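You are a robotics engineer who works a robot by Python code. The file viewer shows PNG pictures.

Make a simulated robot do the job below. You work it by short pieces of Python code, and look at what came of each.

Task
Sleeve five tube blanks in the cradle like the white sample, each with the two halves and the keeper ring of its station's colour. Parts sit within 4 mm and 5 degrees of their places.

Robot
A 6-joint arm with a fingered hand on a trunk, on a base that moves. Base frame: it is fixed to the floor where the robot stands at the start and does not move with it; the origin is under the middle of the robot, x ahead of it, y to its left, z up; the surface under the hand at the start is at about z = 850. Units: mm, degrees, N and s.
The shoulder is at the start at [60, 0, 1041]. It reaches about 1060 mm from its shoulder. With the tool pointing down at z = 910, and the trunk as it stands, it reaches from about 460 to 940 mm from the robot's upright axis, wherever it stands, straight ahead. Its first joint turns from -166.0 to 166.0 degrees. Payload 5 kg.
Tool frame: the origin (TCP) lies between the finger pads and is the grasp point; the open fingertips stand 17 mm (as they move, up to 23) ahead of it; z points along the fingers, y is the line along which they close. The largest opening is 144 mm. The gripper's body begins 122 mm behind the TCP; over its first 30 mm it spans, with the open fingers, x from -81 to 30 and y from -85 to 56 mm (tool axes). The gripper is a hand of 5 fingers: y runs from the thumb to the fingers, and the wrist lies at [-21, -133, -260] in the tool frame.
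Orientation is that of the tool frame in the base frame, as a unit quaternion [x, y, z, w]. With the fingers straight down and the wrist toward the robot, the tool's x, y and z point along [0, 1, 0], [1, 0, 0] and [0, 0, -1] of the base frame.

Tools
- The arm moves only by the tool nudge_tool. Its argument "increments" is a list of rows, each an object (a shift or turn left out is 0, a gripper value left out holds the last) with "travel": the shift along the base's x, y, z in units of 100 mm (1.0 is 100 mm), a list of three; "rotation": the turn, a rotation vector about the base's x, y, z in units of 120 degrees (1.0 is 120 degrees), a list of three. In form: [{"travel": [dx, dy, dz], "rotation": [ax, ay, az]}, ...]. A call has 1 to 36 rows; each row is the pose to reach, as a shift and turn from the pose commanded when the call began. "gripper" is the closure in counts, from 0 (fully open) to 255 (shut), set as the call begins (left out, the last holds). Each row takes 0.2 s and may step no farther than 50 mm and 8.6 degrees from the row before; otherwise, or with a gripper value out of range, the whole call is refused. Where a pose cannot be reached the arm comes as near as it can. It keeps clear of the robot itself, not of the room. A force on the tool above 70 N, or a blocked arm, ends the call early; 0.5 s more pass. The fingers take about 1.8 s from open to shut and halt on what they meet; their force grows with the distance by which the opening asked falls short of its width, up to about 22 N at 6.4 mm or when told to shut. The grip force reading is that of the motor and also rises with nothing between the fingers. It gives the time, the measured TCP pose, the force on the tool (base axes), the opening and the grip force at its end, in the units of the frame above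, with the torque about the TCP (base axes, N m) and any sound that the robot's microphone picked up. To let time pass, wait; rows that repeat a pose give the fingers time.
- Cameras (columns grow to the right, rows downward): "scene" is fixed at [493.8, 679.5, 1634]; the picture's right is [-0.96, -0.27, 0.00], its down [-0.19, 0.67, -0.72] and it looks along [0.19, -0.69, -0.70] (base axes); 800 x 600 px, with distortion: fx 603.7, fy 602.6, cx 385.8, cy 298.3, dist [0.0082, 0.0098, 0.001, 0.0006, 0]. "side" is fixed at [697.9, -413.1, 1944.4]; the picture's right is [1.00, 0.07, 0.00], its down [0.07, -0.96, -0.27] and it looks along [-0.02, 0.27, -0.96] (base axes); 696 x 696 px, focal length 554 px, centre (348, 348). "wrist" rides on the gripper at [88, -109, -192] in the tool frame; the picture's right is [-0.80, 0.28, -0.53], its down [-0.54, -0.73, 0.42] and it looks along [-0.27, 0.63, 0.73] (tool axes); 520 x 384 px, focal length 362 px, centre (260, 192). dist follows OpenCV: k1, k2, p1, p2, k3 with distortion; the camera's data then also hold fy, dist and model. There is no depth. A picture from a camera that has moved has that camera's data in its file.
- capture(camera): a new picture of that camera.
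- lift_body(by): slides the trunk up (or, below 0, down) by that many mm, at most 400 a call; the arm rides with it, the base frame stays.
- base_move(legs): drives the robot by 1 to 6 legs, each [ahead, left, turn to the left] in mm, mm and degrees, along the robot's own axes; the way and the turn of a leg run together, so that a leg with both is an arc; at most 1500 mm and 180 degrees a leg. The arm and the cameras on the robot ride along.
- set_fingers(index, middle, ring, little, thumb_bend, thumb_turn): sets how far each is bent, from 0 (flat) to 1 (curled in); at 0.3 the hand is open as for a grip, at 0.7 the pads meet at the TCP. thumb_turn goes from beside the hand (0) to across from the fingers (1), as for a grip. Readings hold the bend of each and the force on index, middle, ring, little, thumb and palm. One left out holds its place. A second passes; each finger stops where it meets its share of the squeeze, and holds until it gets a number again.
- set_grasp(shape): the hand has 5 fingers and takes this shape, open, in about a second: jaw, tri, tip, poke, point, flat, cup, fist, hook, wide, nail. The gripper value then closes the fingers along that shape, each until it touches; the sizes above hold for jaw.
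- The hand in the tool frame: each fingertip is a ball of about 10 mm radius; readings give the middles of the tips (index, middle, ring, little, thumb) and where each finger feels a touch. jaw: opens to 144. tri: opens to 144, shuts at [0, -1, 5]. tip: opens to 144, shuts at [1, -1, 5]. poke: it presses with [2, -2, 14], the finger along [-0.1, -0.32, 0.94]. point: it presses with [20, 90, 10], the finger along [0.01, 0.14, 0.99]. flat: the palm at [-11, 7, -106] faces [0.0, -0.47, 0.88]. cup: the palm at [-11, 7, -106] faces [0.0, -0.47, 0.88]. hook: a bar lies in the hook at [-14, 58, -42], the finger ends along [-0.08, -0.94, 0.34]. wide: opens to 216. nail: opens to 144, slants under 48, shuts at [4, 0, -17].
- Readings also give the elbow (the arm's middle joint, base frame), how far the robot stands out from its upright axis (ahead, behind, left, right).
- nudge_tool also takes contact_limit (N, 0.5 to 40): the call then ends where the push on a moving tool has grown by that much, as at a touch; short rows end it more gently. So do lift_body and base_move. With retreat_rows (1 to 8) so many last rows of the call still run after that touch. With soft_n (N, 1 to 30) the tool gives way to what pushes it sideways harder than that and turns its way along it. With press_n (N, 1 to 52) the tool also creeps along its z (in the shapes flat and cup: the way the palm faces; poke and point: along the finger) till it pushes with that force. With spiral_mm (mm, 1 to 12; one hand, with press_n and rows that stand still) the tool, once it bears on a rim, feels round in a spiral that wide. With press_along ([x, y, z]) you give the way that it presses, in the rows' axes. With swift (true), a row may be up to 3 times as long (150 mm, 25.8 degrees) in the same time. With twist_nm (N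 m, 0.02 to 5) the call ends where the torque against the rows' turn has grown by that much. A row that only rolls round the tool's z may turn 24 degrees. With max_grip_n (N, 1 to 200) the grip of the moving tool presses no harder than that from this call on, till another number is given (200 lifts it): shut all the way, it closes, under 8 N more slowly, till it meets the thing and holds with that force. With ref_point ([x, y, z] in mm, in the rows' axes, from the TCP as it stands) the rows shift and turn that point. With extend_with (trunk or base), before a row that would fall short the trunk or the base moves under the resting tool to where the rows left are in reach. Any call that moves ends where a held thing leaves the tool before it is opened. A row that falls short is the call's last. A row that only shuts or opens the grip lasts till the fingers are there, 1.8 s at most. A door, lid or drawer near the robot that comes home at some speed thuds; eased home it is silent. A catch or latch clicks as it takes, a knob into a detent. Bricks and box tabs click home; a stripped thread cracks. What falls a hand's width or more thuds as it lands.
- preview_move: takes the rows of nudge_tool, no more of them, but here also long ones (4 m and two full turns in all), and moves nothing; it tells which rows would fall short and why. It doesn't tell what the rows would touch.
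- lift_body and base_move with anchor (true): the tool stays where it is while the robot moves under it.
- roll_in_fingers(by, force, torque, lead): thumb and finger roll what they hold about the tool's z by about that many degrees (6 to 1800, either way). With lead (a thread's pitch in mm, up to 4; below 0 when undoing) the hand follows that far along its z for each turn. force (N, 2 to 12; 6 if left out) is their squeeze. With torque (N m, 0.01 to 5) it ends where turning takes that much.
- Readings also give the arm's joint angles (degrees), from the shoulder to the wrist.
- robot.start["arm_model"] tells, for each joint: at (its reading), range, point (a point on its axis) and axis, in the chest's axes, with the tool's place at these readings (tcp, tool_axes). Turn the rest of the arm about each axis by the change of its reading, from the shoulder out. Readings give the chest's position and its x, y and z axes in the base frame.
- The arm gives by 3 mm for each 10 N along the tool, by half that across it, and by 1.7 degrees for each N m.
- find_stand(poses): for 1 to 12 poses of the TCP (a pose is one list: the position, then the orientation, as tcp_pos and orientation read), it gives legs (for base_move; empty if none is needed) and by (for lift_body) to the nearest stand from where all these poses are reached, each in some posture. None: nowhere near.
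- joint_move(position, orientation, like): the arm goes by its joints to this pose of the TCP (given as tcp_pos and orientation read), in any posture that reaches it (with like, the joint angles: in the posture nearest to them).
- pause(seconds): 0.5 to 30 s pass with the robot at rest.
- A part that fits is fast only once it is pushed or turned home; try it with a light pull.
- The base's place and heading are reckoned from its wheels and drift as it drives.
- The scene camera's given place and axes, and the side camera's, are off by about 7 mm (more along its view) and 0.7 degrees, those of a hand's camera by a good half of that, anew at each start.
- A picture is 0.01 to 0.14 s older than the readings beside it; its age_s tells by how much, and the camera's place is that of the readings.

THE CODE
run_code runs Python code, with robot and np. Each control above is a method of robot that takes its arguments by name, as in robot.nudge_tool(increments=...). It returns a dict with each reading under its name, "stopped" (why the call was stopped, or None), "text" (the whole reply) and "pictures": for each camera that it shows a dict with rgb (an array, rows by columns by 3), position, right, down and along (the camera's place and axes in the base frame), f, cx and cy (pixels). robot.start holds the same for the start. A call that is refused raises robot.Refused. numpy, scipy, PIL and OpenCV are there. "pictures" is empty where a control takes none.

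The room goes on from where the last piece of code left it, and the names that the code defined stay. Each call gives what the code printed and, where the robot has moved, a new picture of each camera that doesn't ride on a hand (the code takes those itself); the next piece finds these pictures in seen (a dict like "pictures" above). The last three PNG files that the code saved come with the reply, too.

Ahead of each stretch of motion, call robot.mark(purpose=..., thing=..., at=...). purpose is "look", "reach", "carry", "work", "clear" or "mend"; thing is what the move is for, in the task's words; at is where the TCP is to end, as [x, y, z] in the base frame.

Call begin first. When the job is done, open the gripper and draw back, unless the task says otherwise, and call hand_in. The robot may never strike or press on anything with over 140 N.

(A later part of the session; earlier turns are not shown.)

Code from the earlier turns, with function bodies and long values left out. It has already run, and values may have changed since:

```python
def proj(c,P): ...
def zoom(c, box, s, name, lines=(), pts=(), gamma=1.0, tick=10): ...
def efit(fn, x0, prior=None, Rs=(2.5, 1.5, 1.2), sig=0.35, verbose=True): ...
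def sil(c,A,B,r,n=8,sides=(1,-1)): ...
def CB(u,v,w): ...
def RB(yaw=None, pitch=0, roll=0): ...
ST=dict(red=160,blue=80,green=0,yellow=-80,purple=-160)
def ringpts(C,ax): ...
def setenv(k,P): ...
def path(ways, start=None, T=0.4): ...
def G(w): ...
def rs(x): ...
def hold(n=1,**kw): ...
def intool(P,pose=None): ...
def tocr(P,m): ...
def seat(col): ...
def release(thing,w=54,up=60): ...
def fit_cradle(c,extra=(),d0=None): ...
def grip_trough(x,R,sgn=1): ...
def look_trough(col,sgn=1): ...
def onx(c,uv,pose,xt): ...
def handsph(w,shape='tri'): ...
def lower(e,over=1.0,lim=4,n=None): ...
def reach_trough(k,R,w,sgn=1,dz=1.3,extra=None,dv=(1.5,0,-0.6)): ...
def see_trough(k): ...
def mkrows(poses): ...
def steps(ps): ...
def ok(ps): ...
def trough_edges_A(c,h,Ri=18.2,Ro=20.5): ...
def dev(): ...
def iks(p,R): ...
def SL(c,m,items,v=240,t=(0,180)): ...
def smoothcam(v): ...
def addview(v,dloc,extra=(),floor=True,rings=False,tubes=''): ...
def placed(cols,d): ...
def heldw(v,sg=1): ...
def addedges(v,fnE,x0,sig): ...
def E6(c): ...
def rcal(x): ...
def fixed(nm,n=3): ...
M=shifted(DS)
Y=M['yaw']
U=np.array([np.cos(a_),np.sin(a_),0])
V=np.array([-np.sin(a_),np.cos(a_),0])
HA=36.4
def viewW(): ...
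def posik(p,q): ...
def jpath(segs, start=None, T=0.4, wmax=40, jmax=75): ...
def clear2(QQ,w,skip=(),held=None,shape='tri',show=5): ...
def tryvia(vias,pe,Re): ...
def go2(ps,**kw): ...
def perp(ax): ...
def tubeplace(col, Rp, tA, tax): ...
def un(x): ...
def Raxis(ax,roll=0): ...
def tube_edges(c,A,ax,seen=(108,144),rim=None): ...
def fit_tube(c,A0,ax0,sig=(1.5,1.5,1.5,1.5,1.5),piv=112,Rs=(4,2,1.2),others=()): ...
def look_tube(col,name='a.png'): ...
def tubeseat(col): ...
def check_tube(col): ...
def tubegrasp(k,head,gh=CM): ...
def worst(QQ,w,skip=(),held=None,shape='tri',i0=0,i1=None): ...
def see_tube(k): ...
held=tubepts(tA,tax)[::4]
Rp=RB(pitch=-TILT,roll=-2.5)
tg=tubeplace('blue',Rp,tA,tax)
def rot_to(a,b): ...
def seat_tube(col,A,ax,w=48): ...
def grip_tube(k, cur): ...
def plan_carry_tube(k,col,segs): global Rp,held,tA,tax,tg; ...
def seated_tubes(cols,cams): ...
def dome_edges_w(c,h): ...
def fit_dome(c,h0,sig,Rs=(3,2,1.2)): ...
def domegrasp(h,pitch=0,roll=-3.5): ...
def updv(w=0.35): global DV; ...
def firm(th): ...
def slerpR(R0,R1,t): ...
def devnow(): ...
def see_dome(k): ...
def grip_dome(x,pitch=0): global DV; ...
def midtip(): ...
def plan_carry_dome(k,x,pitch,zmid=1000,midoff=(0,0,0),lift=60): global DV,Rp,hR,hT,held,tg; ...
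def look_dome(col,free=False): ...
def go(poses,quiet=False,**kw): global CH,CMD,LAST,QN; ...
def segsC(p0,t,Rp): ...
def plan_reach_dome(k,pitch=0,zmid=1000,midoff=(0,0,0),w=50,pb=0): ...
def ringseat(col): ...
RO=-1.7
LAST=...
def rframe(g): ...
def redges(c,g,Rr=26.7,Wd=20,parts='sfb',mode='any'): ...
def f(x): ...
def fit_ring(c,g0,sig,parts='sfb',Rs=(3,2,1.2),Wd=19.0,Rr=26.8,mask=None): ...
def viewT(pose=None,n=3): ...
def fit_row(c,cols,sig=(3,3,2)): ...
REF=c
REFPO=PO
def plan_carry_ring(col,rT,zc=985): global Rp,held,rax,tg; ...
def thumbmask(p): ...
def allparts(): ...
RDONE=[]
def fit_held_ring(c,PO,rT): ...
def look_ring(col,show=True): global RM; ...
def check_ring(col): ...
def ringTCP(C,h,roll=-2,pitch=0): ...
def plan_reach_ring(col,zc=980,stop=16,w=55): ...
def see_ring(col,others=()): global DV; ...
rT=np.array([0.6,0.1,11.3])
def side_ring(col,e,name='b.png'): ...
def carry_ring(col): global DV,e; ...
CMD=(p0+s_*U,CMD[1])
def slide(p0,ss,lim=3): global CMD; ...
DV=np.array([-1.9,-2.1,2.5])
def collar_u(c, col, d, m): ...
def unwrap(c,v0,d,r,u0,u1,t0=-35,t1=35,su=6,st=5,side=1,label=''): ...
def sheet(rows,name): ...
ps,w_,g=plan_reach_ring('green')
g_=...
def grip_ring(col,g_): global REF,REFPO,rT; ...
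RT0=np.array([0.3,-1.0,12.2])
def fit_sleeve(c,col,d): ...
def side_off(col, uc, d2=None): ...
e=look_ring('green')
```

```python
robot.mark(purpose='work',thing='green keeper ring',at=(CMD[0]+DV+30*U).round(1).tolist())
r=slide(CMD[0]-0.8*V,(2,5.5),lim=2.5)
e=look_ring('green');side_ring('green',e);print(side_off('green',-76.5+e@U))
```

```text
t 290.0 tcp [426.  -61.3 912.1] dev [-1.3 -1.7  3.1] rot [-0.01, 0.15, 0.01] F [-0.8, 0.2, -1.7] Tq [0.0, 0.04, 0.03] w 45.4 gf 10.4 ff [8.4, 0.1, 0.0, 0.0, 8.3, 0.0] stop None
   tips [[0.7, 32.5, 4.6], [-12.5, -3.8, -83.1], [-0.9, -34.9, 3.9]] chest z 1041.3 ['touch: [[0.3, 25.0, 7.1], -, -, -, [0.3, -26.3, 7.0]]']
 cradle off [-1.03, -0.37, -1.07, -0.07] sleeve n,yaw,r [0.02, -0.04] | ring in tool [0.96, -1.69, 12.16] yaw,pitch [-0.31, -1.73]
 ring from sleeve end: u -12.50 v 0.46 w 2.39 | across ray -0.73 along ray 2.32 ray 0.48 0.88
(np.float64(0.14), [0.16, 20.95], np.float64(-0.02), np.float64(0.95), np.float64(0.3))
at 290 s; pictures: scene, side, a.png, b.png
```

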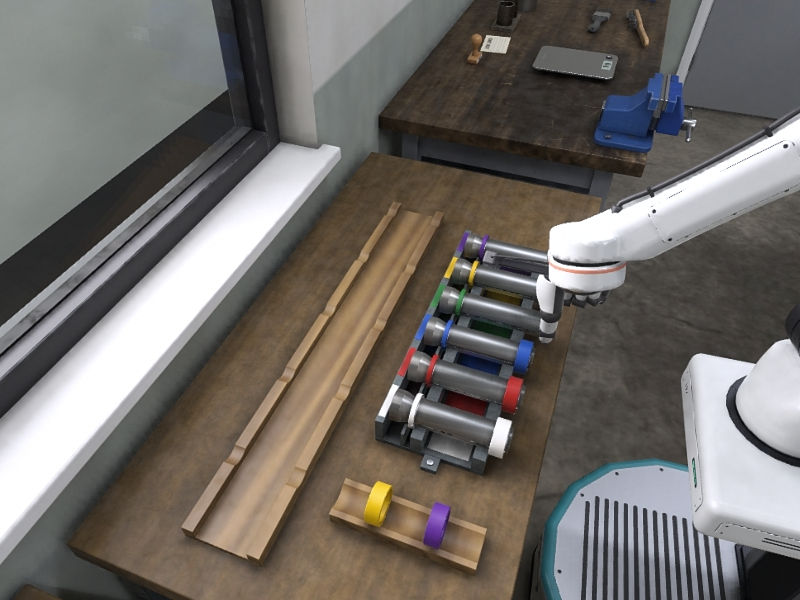

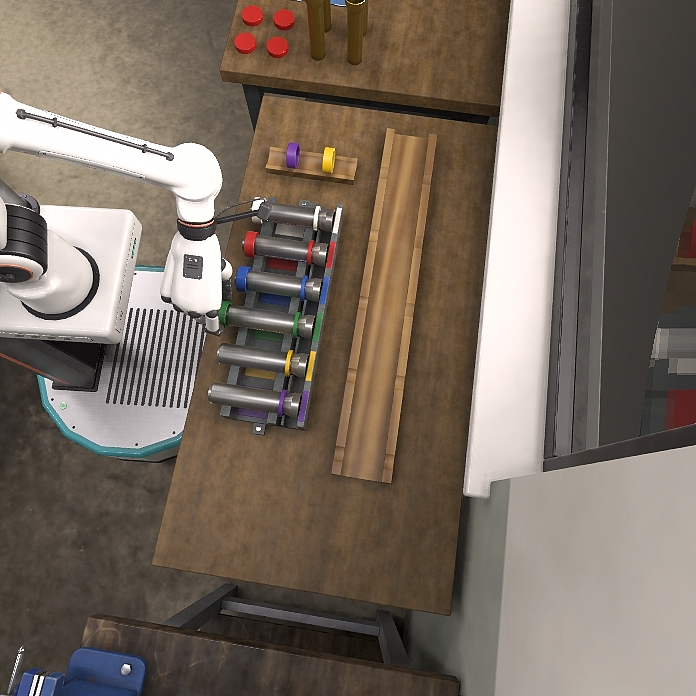

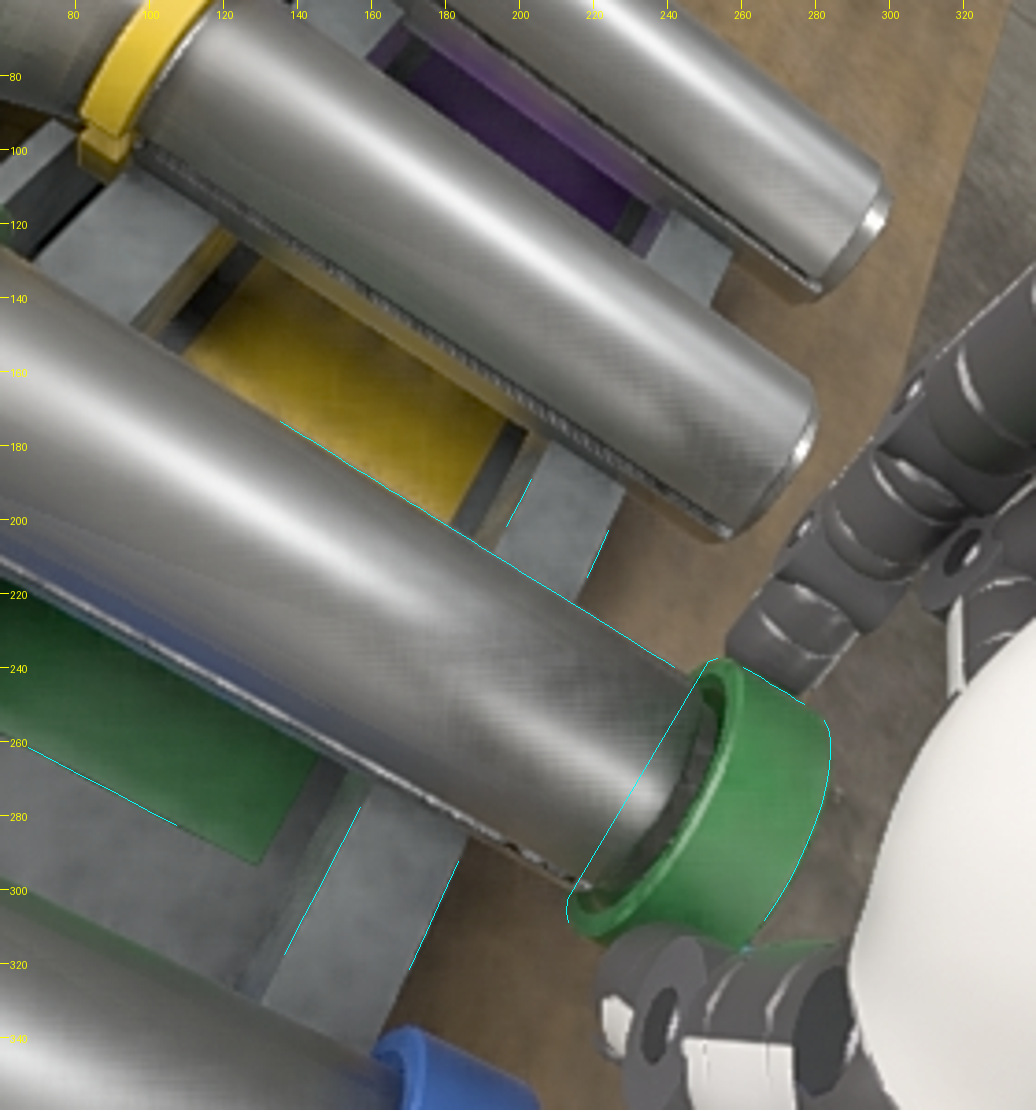

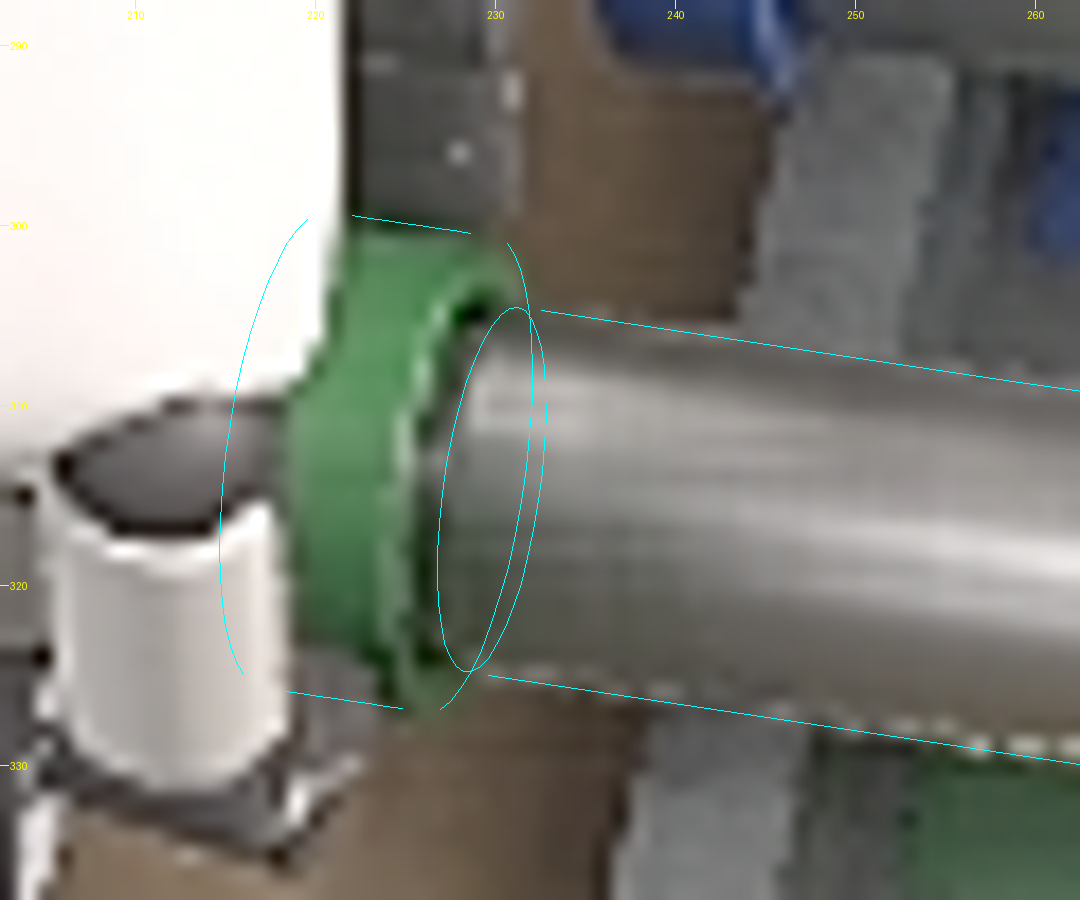

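```python
DV=0.5*(DV+devnow())
r=slide(CMD[0]+0.35*V,(1.8,4.6,8,12.5,17,21.3,24.9),lim=3)
pr=check_ring('green')
```

```text
t 291.8 tcp [449.6 -64.4 912. ] dev [-2.5 -2.8  3. ] rot [-0.01, 0.15, 0.01] F [0.6, 1.2, -0.7] Tq [0.01, -0.02, -0.01] w 45.3 gf 10.1 ff [8.3, 0.1, 0.0, 0.0, 8.3, 0.0] stop None
   tips [[0.7, 32.5, 4.6], [-12.5, -3.8, -83.1], [-0.9, -34.9, 3.9]] chest z 1041.2 ['touch: [[0.4, 24.9, 6.9], -, -, -, [0.1, -26.9, 7.4]]']
 cradle off [0.34, 0.24, -0.49, -0.05] ring in cradle [-66.02, -1.13, 36.4] [1.3, 0.0] in tool [-0.1, -0.3, 14.5]
at 292 s; pictures: scene, side, a.png, b.png
```

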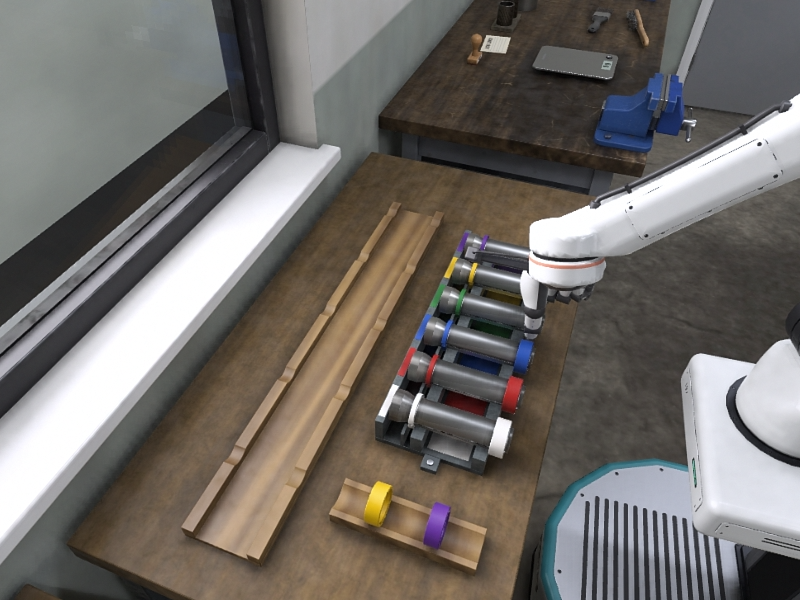

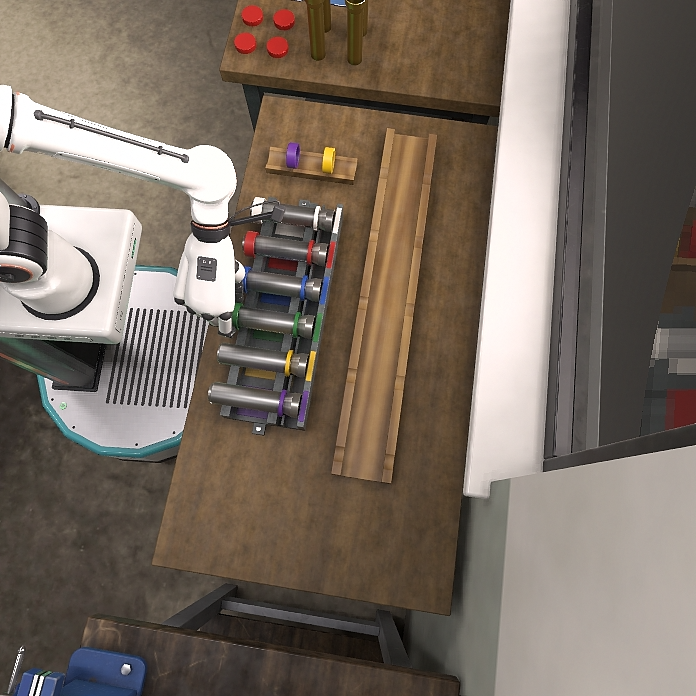

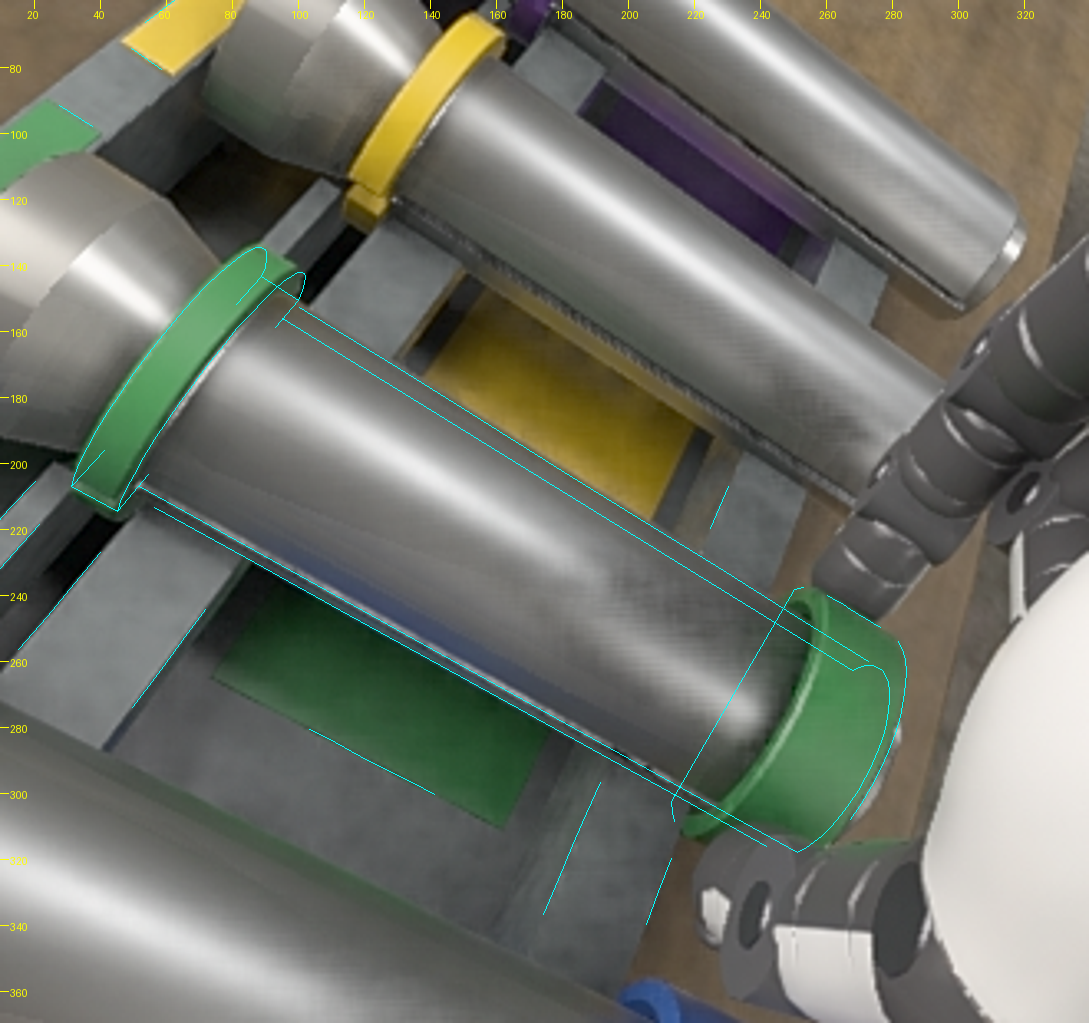

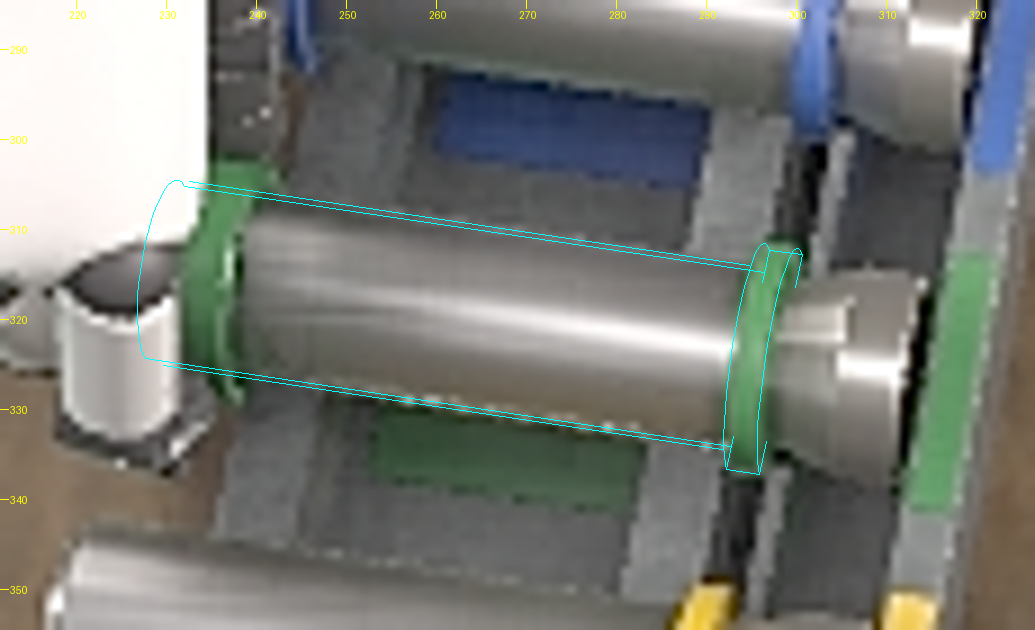

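```python
r=release('green keeper ring',w=55)
check_ring('green');RDONE.append('green');setenv('Rgreen',ringpts(ringseat('green'),U))
DVR=np.array([-2.0,-2.2,2.8])
ps,w_,g=plan_reach_ring('yellow')
if w_>8 and ok(ps):
    robot.mark(purpose='reach',thing='yellow keeper ring',at=g.round(1).tolist())
    r=go2(ps);g_=see_ring('yellow')
```

```text
t 293.1 tcp [449.  -64.1 911.1] dev [-3.1 -2.5  2.1] rot [-0.02, 0.04, 0.01] F [0.2, 0.8, -0.2] Tq [0.03, -0.03, 0.04] w 53.9 gf 0.1 ff [0.0, 0.0, 0.1, 0.1, 0.1, 0.0] stop None
   tips [[-0.5, 36.3, 5.9], [-11.4, -5.0, -74.3], [-0.8, -38.1, 3.6]] chest z 1041.3 []
 cradle off [0.91, 0.2, -0.05, -0.04] ring in cradle [-65.52, -0.34, 36.4] [0.6, 1.8] in tool [1.0, -1.1, 14.0]
 rows 15 q min [-40.  -1.  51. -77.  83.  84.] max [-12.  52. 127. -63. 134. 103.] | near: [('Rgreen', (1.0, 0.0, [1.0, 37.0, 6.0])), ('Rblue', (3.8, 0.0, [0.0, -44.0, -8.0])), ('Ryellow', (4.7, 14.0, [1.0, 37.0, 6.0])), ('Dgreen', (7.0, 0.0, [1.0, 37.0, 6.0])), ('Dyellow', (8.2, 0.0, [2.0, 53.0, -9.0])), ('Tgreen', (9.0, 0.0, [1.0, 37.0, 6.0])), ('cradle', (9.3, 0.0, [0.0, -39.0, 4.0]))]
 worst 23.9
  every row is in reach (np.float64(46.3), np.float64(0.13))
 t 297.3 tcp [607.8 314.3 918.6] dev [-3.5 -1.6  2.5] rot [-0.02, 0.04, 0.01] F [0.6, 0.5, 0.2] Tq [-0.03, 0.02, 0.0] w 54.1 gf 0.1 ff [0.0, 0.0, 0.0, 0.0, 0.1, 0.1] stop None
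   tips [[0.0, 38.0, 5.6], [-10.9, -5.5, -66.5], [-1.0, -37.9, 4.0]] chest z 1042.0 []
 dev [-3.6 -1.5  3.5] ring off [ 1.  -0.7  0. ] in tool [2.33, -1.18, 28.58] free depth [2.93, -2.03, 27.12] [ 0.2 -0.1]
at 297 s; pictures: scene, side, b.png, a.png
```

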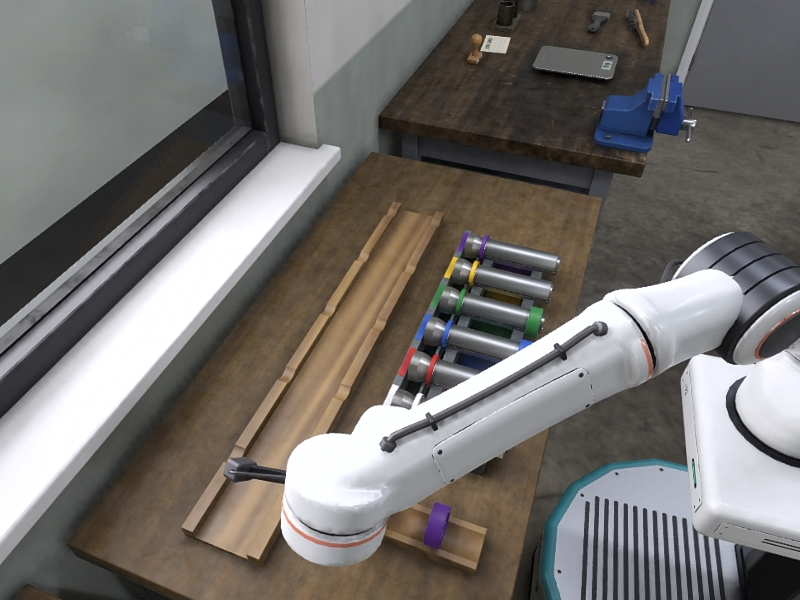

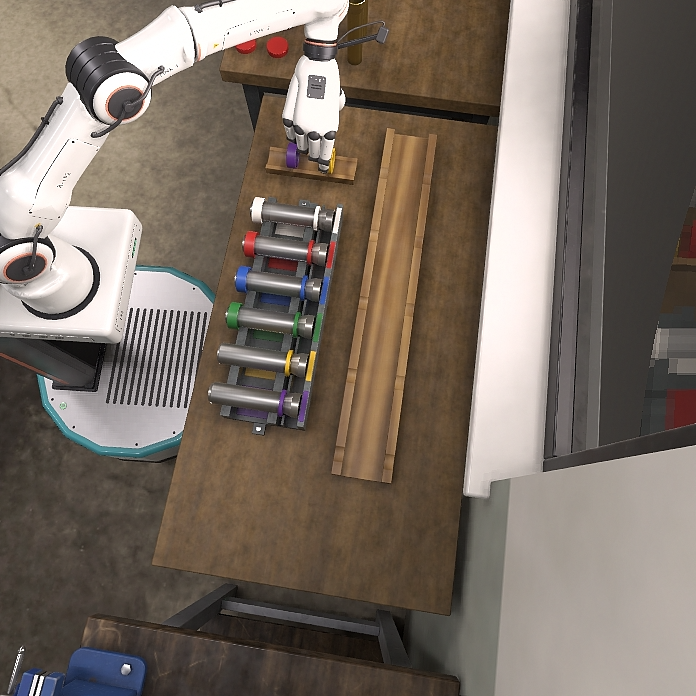

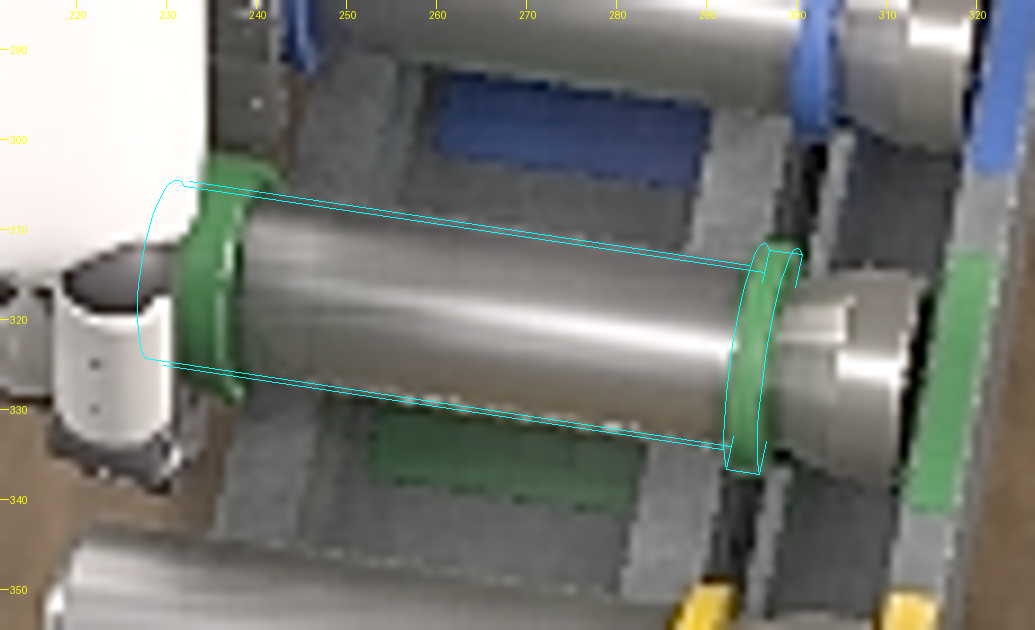

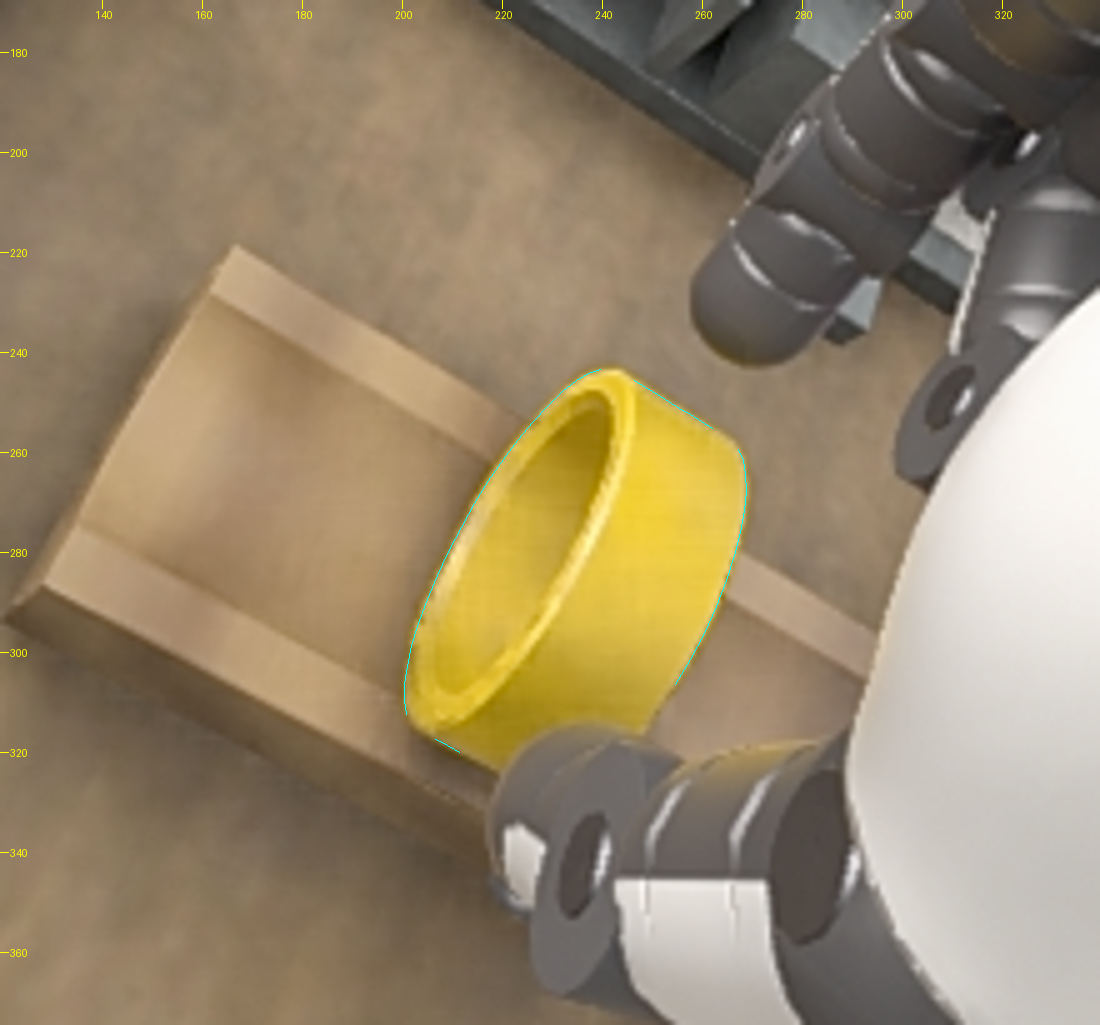

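```python
DVS=np.array([-2.1,-2.1,2.9])
def plan_carry_ring(col,rT,zc=985):
    global held,tg,Rp,rax
    p0,R0=CMD;rax=R0.T@U;held=ringpts(rT,rax)[::2];setenv('R'+col,None)
    Rp=RB(roll=RO);tg=CB(-91.3,ST[col]+0.6,HA+1.5)-Rp@rT;t=tg-DVS
    a=p0+[0,0,24];b=p0-12*V;b[2]=p0[2]+62
    e=t-11*U+14*V;e[2]=zc-6;d=(e-b);d[2]=0;d/=np.linalg.norm(d);m1=b+d*45;m1[2]=zc
    ps,QQ=jpath([('L',a,None,80),('L',b,None,170),('L',m1,None,230),('L',e,Rp,235),('L',t-11*U+[0,0,42],Rp,170),('L',t-10*U+[0,0,8],Rp,110),('L',t-6.5*U,Rp,45),('L',t,Rp,25)],wmax=38,jmax=90)
    clear2(QQ,48,held=held,shape='tip',show=7);w_=worst(QQ,48,held=held,shape='tip',i0=3,i1=-6);print(' worst',w_,[ (tocr(p+DVS+Rp@rT,M)-[0,ST[col],HA]).round(1).tolist() for p,_ in ps[-5:]])
    return ps,w_
if grip_ring('yellow',g_): carry_ring('yellow')
```

```text
t 298.3 tcp [612.1 313.5 902. ] dev [-1.2 -1.9  2.3] rot [-0.01, 0.15, 0.01] F [0.6, -0.7, -0.2] Tq [0.01, -0.01, -0.04] w 57.9 gf 0.0 ff [0.0, 0.0, 0.0, 0.1, 0.1, 0.0] stop None
   tips [[0.9, 40.0, 6.7], [-10.9, -5.5, -66.5], [0.1, -41.8, 4.0]] chest z 1042.0 []
 t 300.0 tcp [612.1 313.8 902.4] dev [-1.2 -1.6  2.7] rot [-0.01, 0.15, 0.01] F [-0.9, 1.1, 0.7] Tq [0.02, -0.04, -0.02] w 48.1 gf 10.5 ff [8.2, 0.0, 0.0, 0.1, 8.8, 0.1] stop None
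   tips [[0.1, 33.2, 5.6], [-12.3, -5.2, -81.8], [0.7, -35.3, 4.1]] chest z 1042.0 ['touch: [[-0.2, 26.2, 6.7], -, -, -, [-0.9, -26.3, 5.9]]']
 ring in tool [-1.42, 0.17, 12.4] free depth [-1.18, -0.17, 11.86] [0.  0.1] dev [-1.4 -1.5  3.6]
 rows 20 q min [-40. -11.  52. -78.  75.  83.] max [ -1.  52. 135. -65. 135. 100.] | near: [('held-rack', (0.7, 0.0)), ('held-Dyellow', (4.1, 19.0)), ('held-Tyellow', (4.4, 19.0)), ('Dyellow', (4.6, 19.0, [1.0, 33.0, 6.0])), ('tube_yellow', (4.7, 19.0, [1.0, 33.0, 6.0])), ('Tyellow', (5.5, 19.0, [1.0, 33.0, 6.0])), ('held-tube_yellow', (5.9, 18.5))]
 worst 17.3 [[-101.4, 0.6, 24.4], [-99.6, 0.6, 8.9], [-96.0, 0.6, 2.5], [-92.6, 0.6, 1.5], [-91.3, 0.6, 1.5]]
  every row is in reach (np.float64(46.0), np.float64(0.09))
 t 304.9 tcp [ 417.7 -138.4  910.2] dev [-3.1 -1.7  1.3] rot [-0.02, 0.04, 0.01] F [0.0, 0.9, -1.7] Tq [-0.01, 0.02, 0.01] w 47.0 gf 10.4 ff [7.9, 0.0, 0.0, 0.0, 7.8, 0.1] stop None
   tips [[0.1, 33.2, 5.6], [-12.4, -3.6, -83.6], [-1.4, -34.6, 4.2]] chest z 1040.9 ['touch: [[0.3, 25.4, 7.1], -, -, -, [-1.0, -26.3, 6.7]]']
 dev [-2.7 -1.8  1.8] tips mid -0.6999999999999993
 cradle off [0.05, 0.35, -0.62, -0.12] sleeve n,yaw,r [-0.26, -0.24] | ring in tool [-1.19, -0.09, 12.39] yaw,pitch [0.5, 0.57]
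 ring from sleeve end: u -14.89 v 0.84 w 1.42 | across ray 0.05 along ray 1.65 ray 0.48 0.88
at 305 s; pictures: scene, side, c.png, a.png, b.png
```

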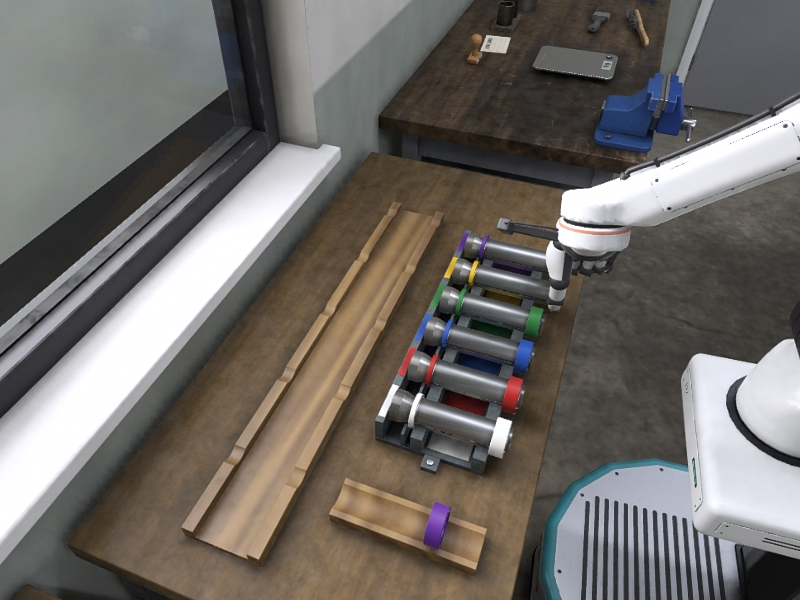

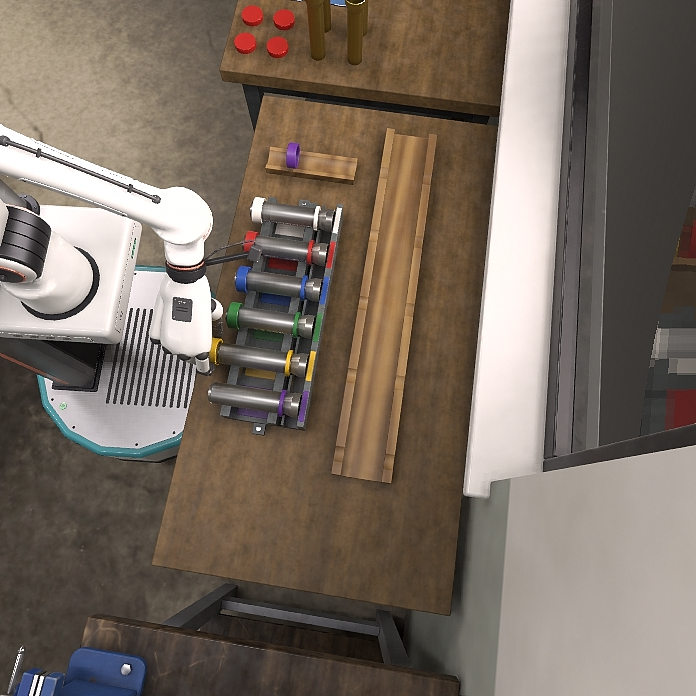

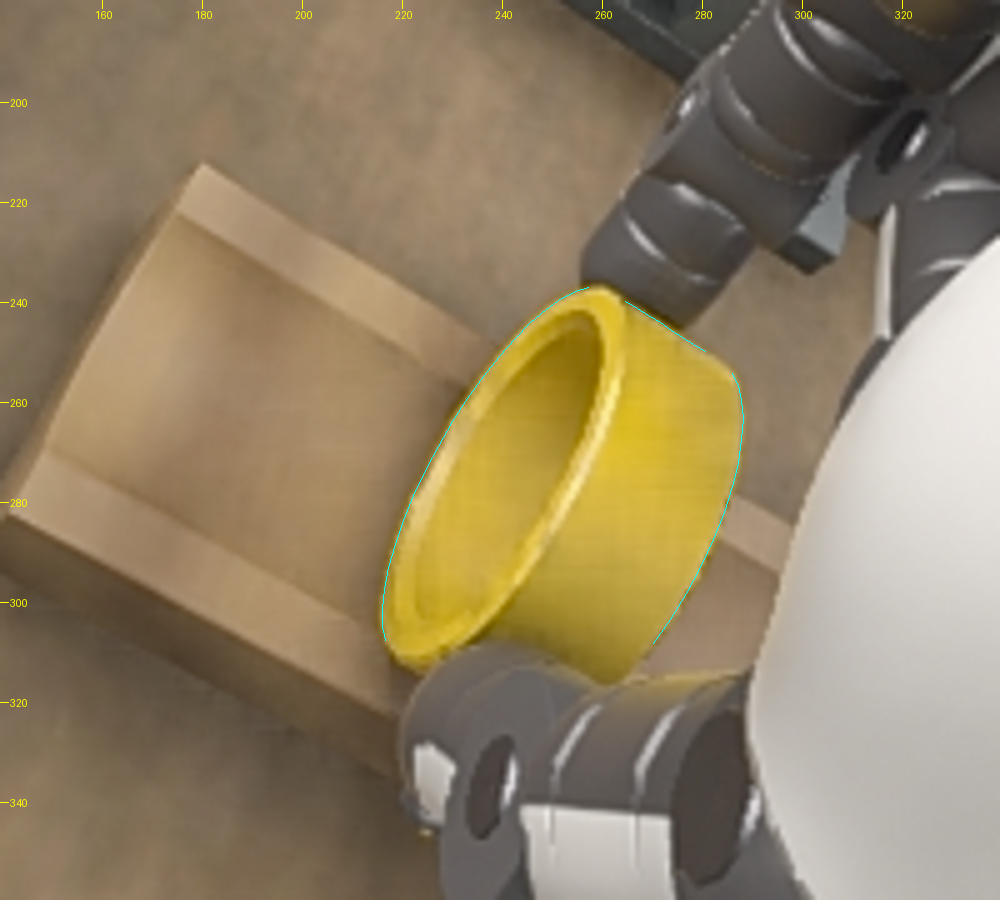

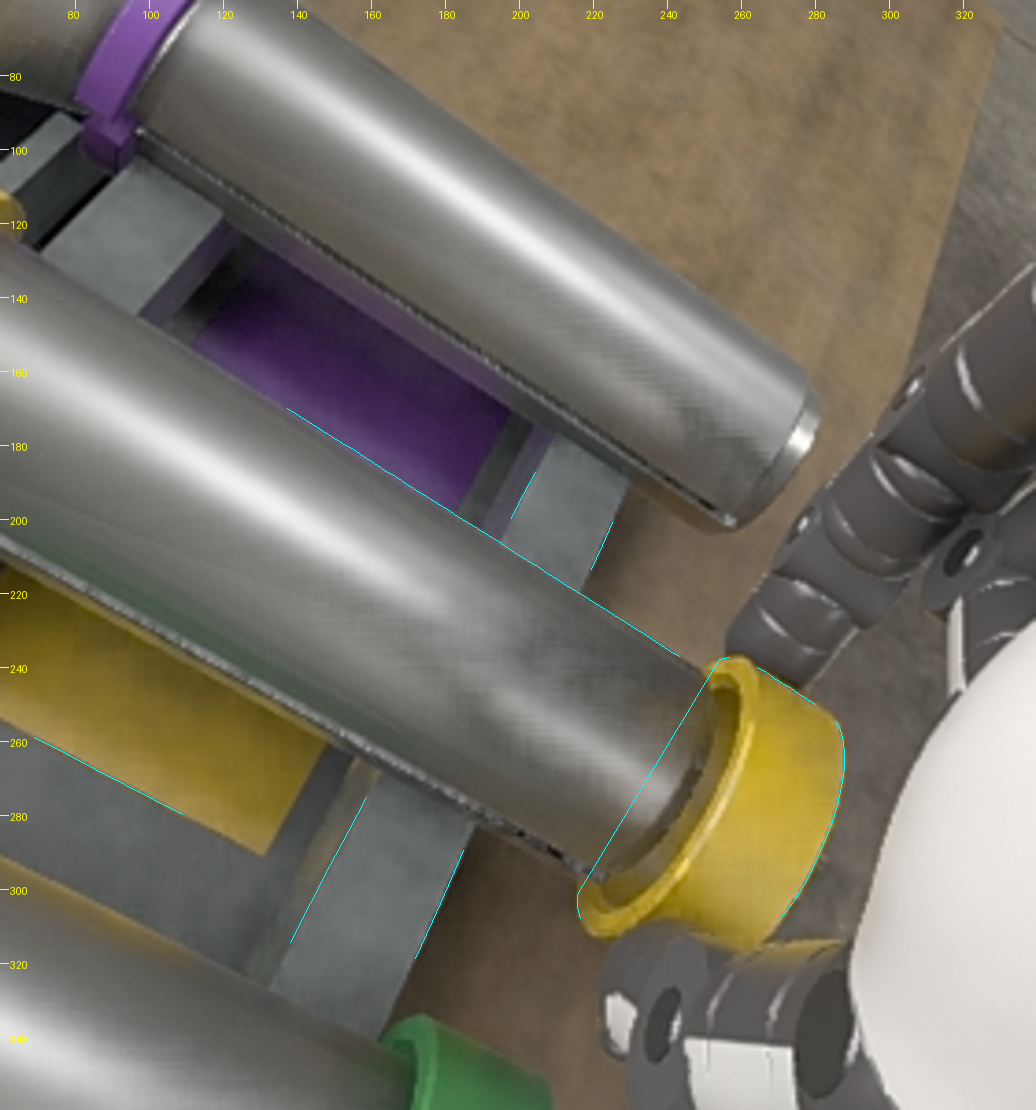

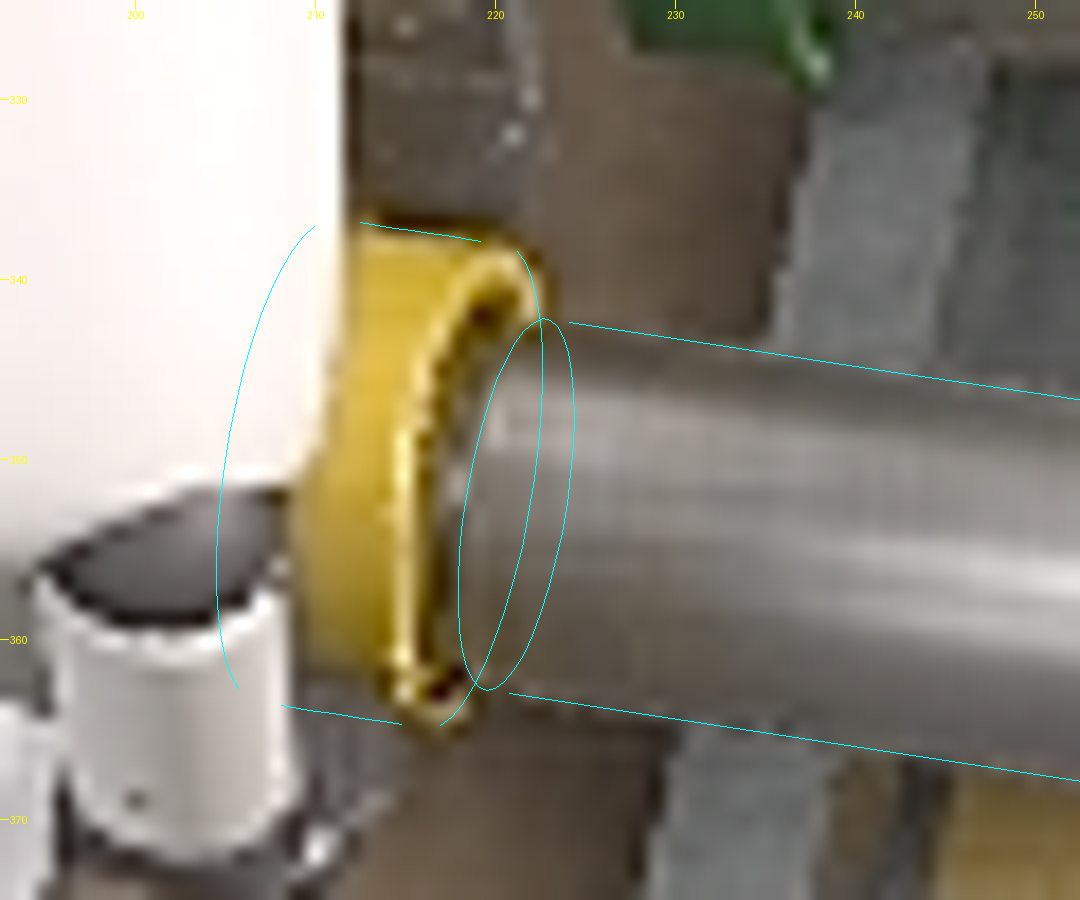

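```python
robot.mark(purpose='work',thing='yellow keeper ring',at=(CMD[0]+DV+26.4*U).round(1).tolist())
r=slide(CMD[0]-0.1*V+[0,0,0.5],(2.5,5.8,9,13.5,18.3,23,27.3),lim=3)
pr=check_ring('yellow')
```

```text
t 306.8 tcp [ 445.1 -141.6  912.1] dev [-2.8 -2.2  2.7] rot [-0.01, 0.15, 0.01] F [-1.5, -0.9, -2.2] Tq [0.0, 0.05, -0.04] w 46.4 gf 10.0 ff [7.7, 0.1, 0.0, 0.1, 7.1, 0.0] stop None
   tips [[0.1, 33.2, 5.6], [-12.4, -3.6, -83.6], [-1.4, -34.6, 4.2]] chest z 1040.9 ['touch: [[-0.3, 26.5, 7.3], -, -, -, [-1.1, -24.9, 7.4]]']
 cradle off [-0.06, -0.04, -0.92, 0.04] ring in cradle [-65.36, -80.39, 36.4] [0.5, -1.8] in tool [-2.5, 1.2, 14.8]
at 307 s; pictures: scene, side, a.png, b.png
```

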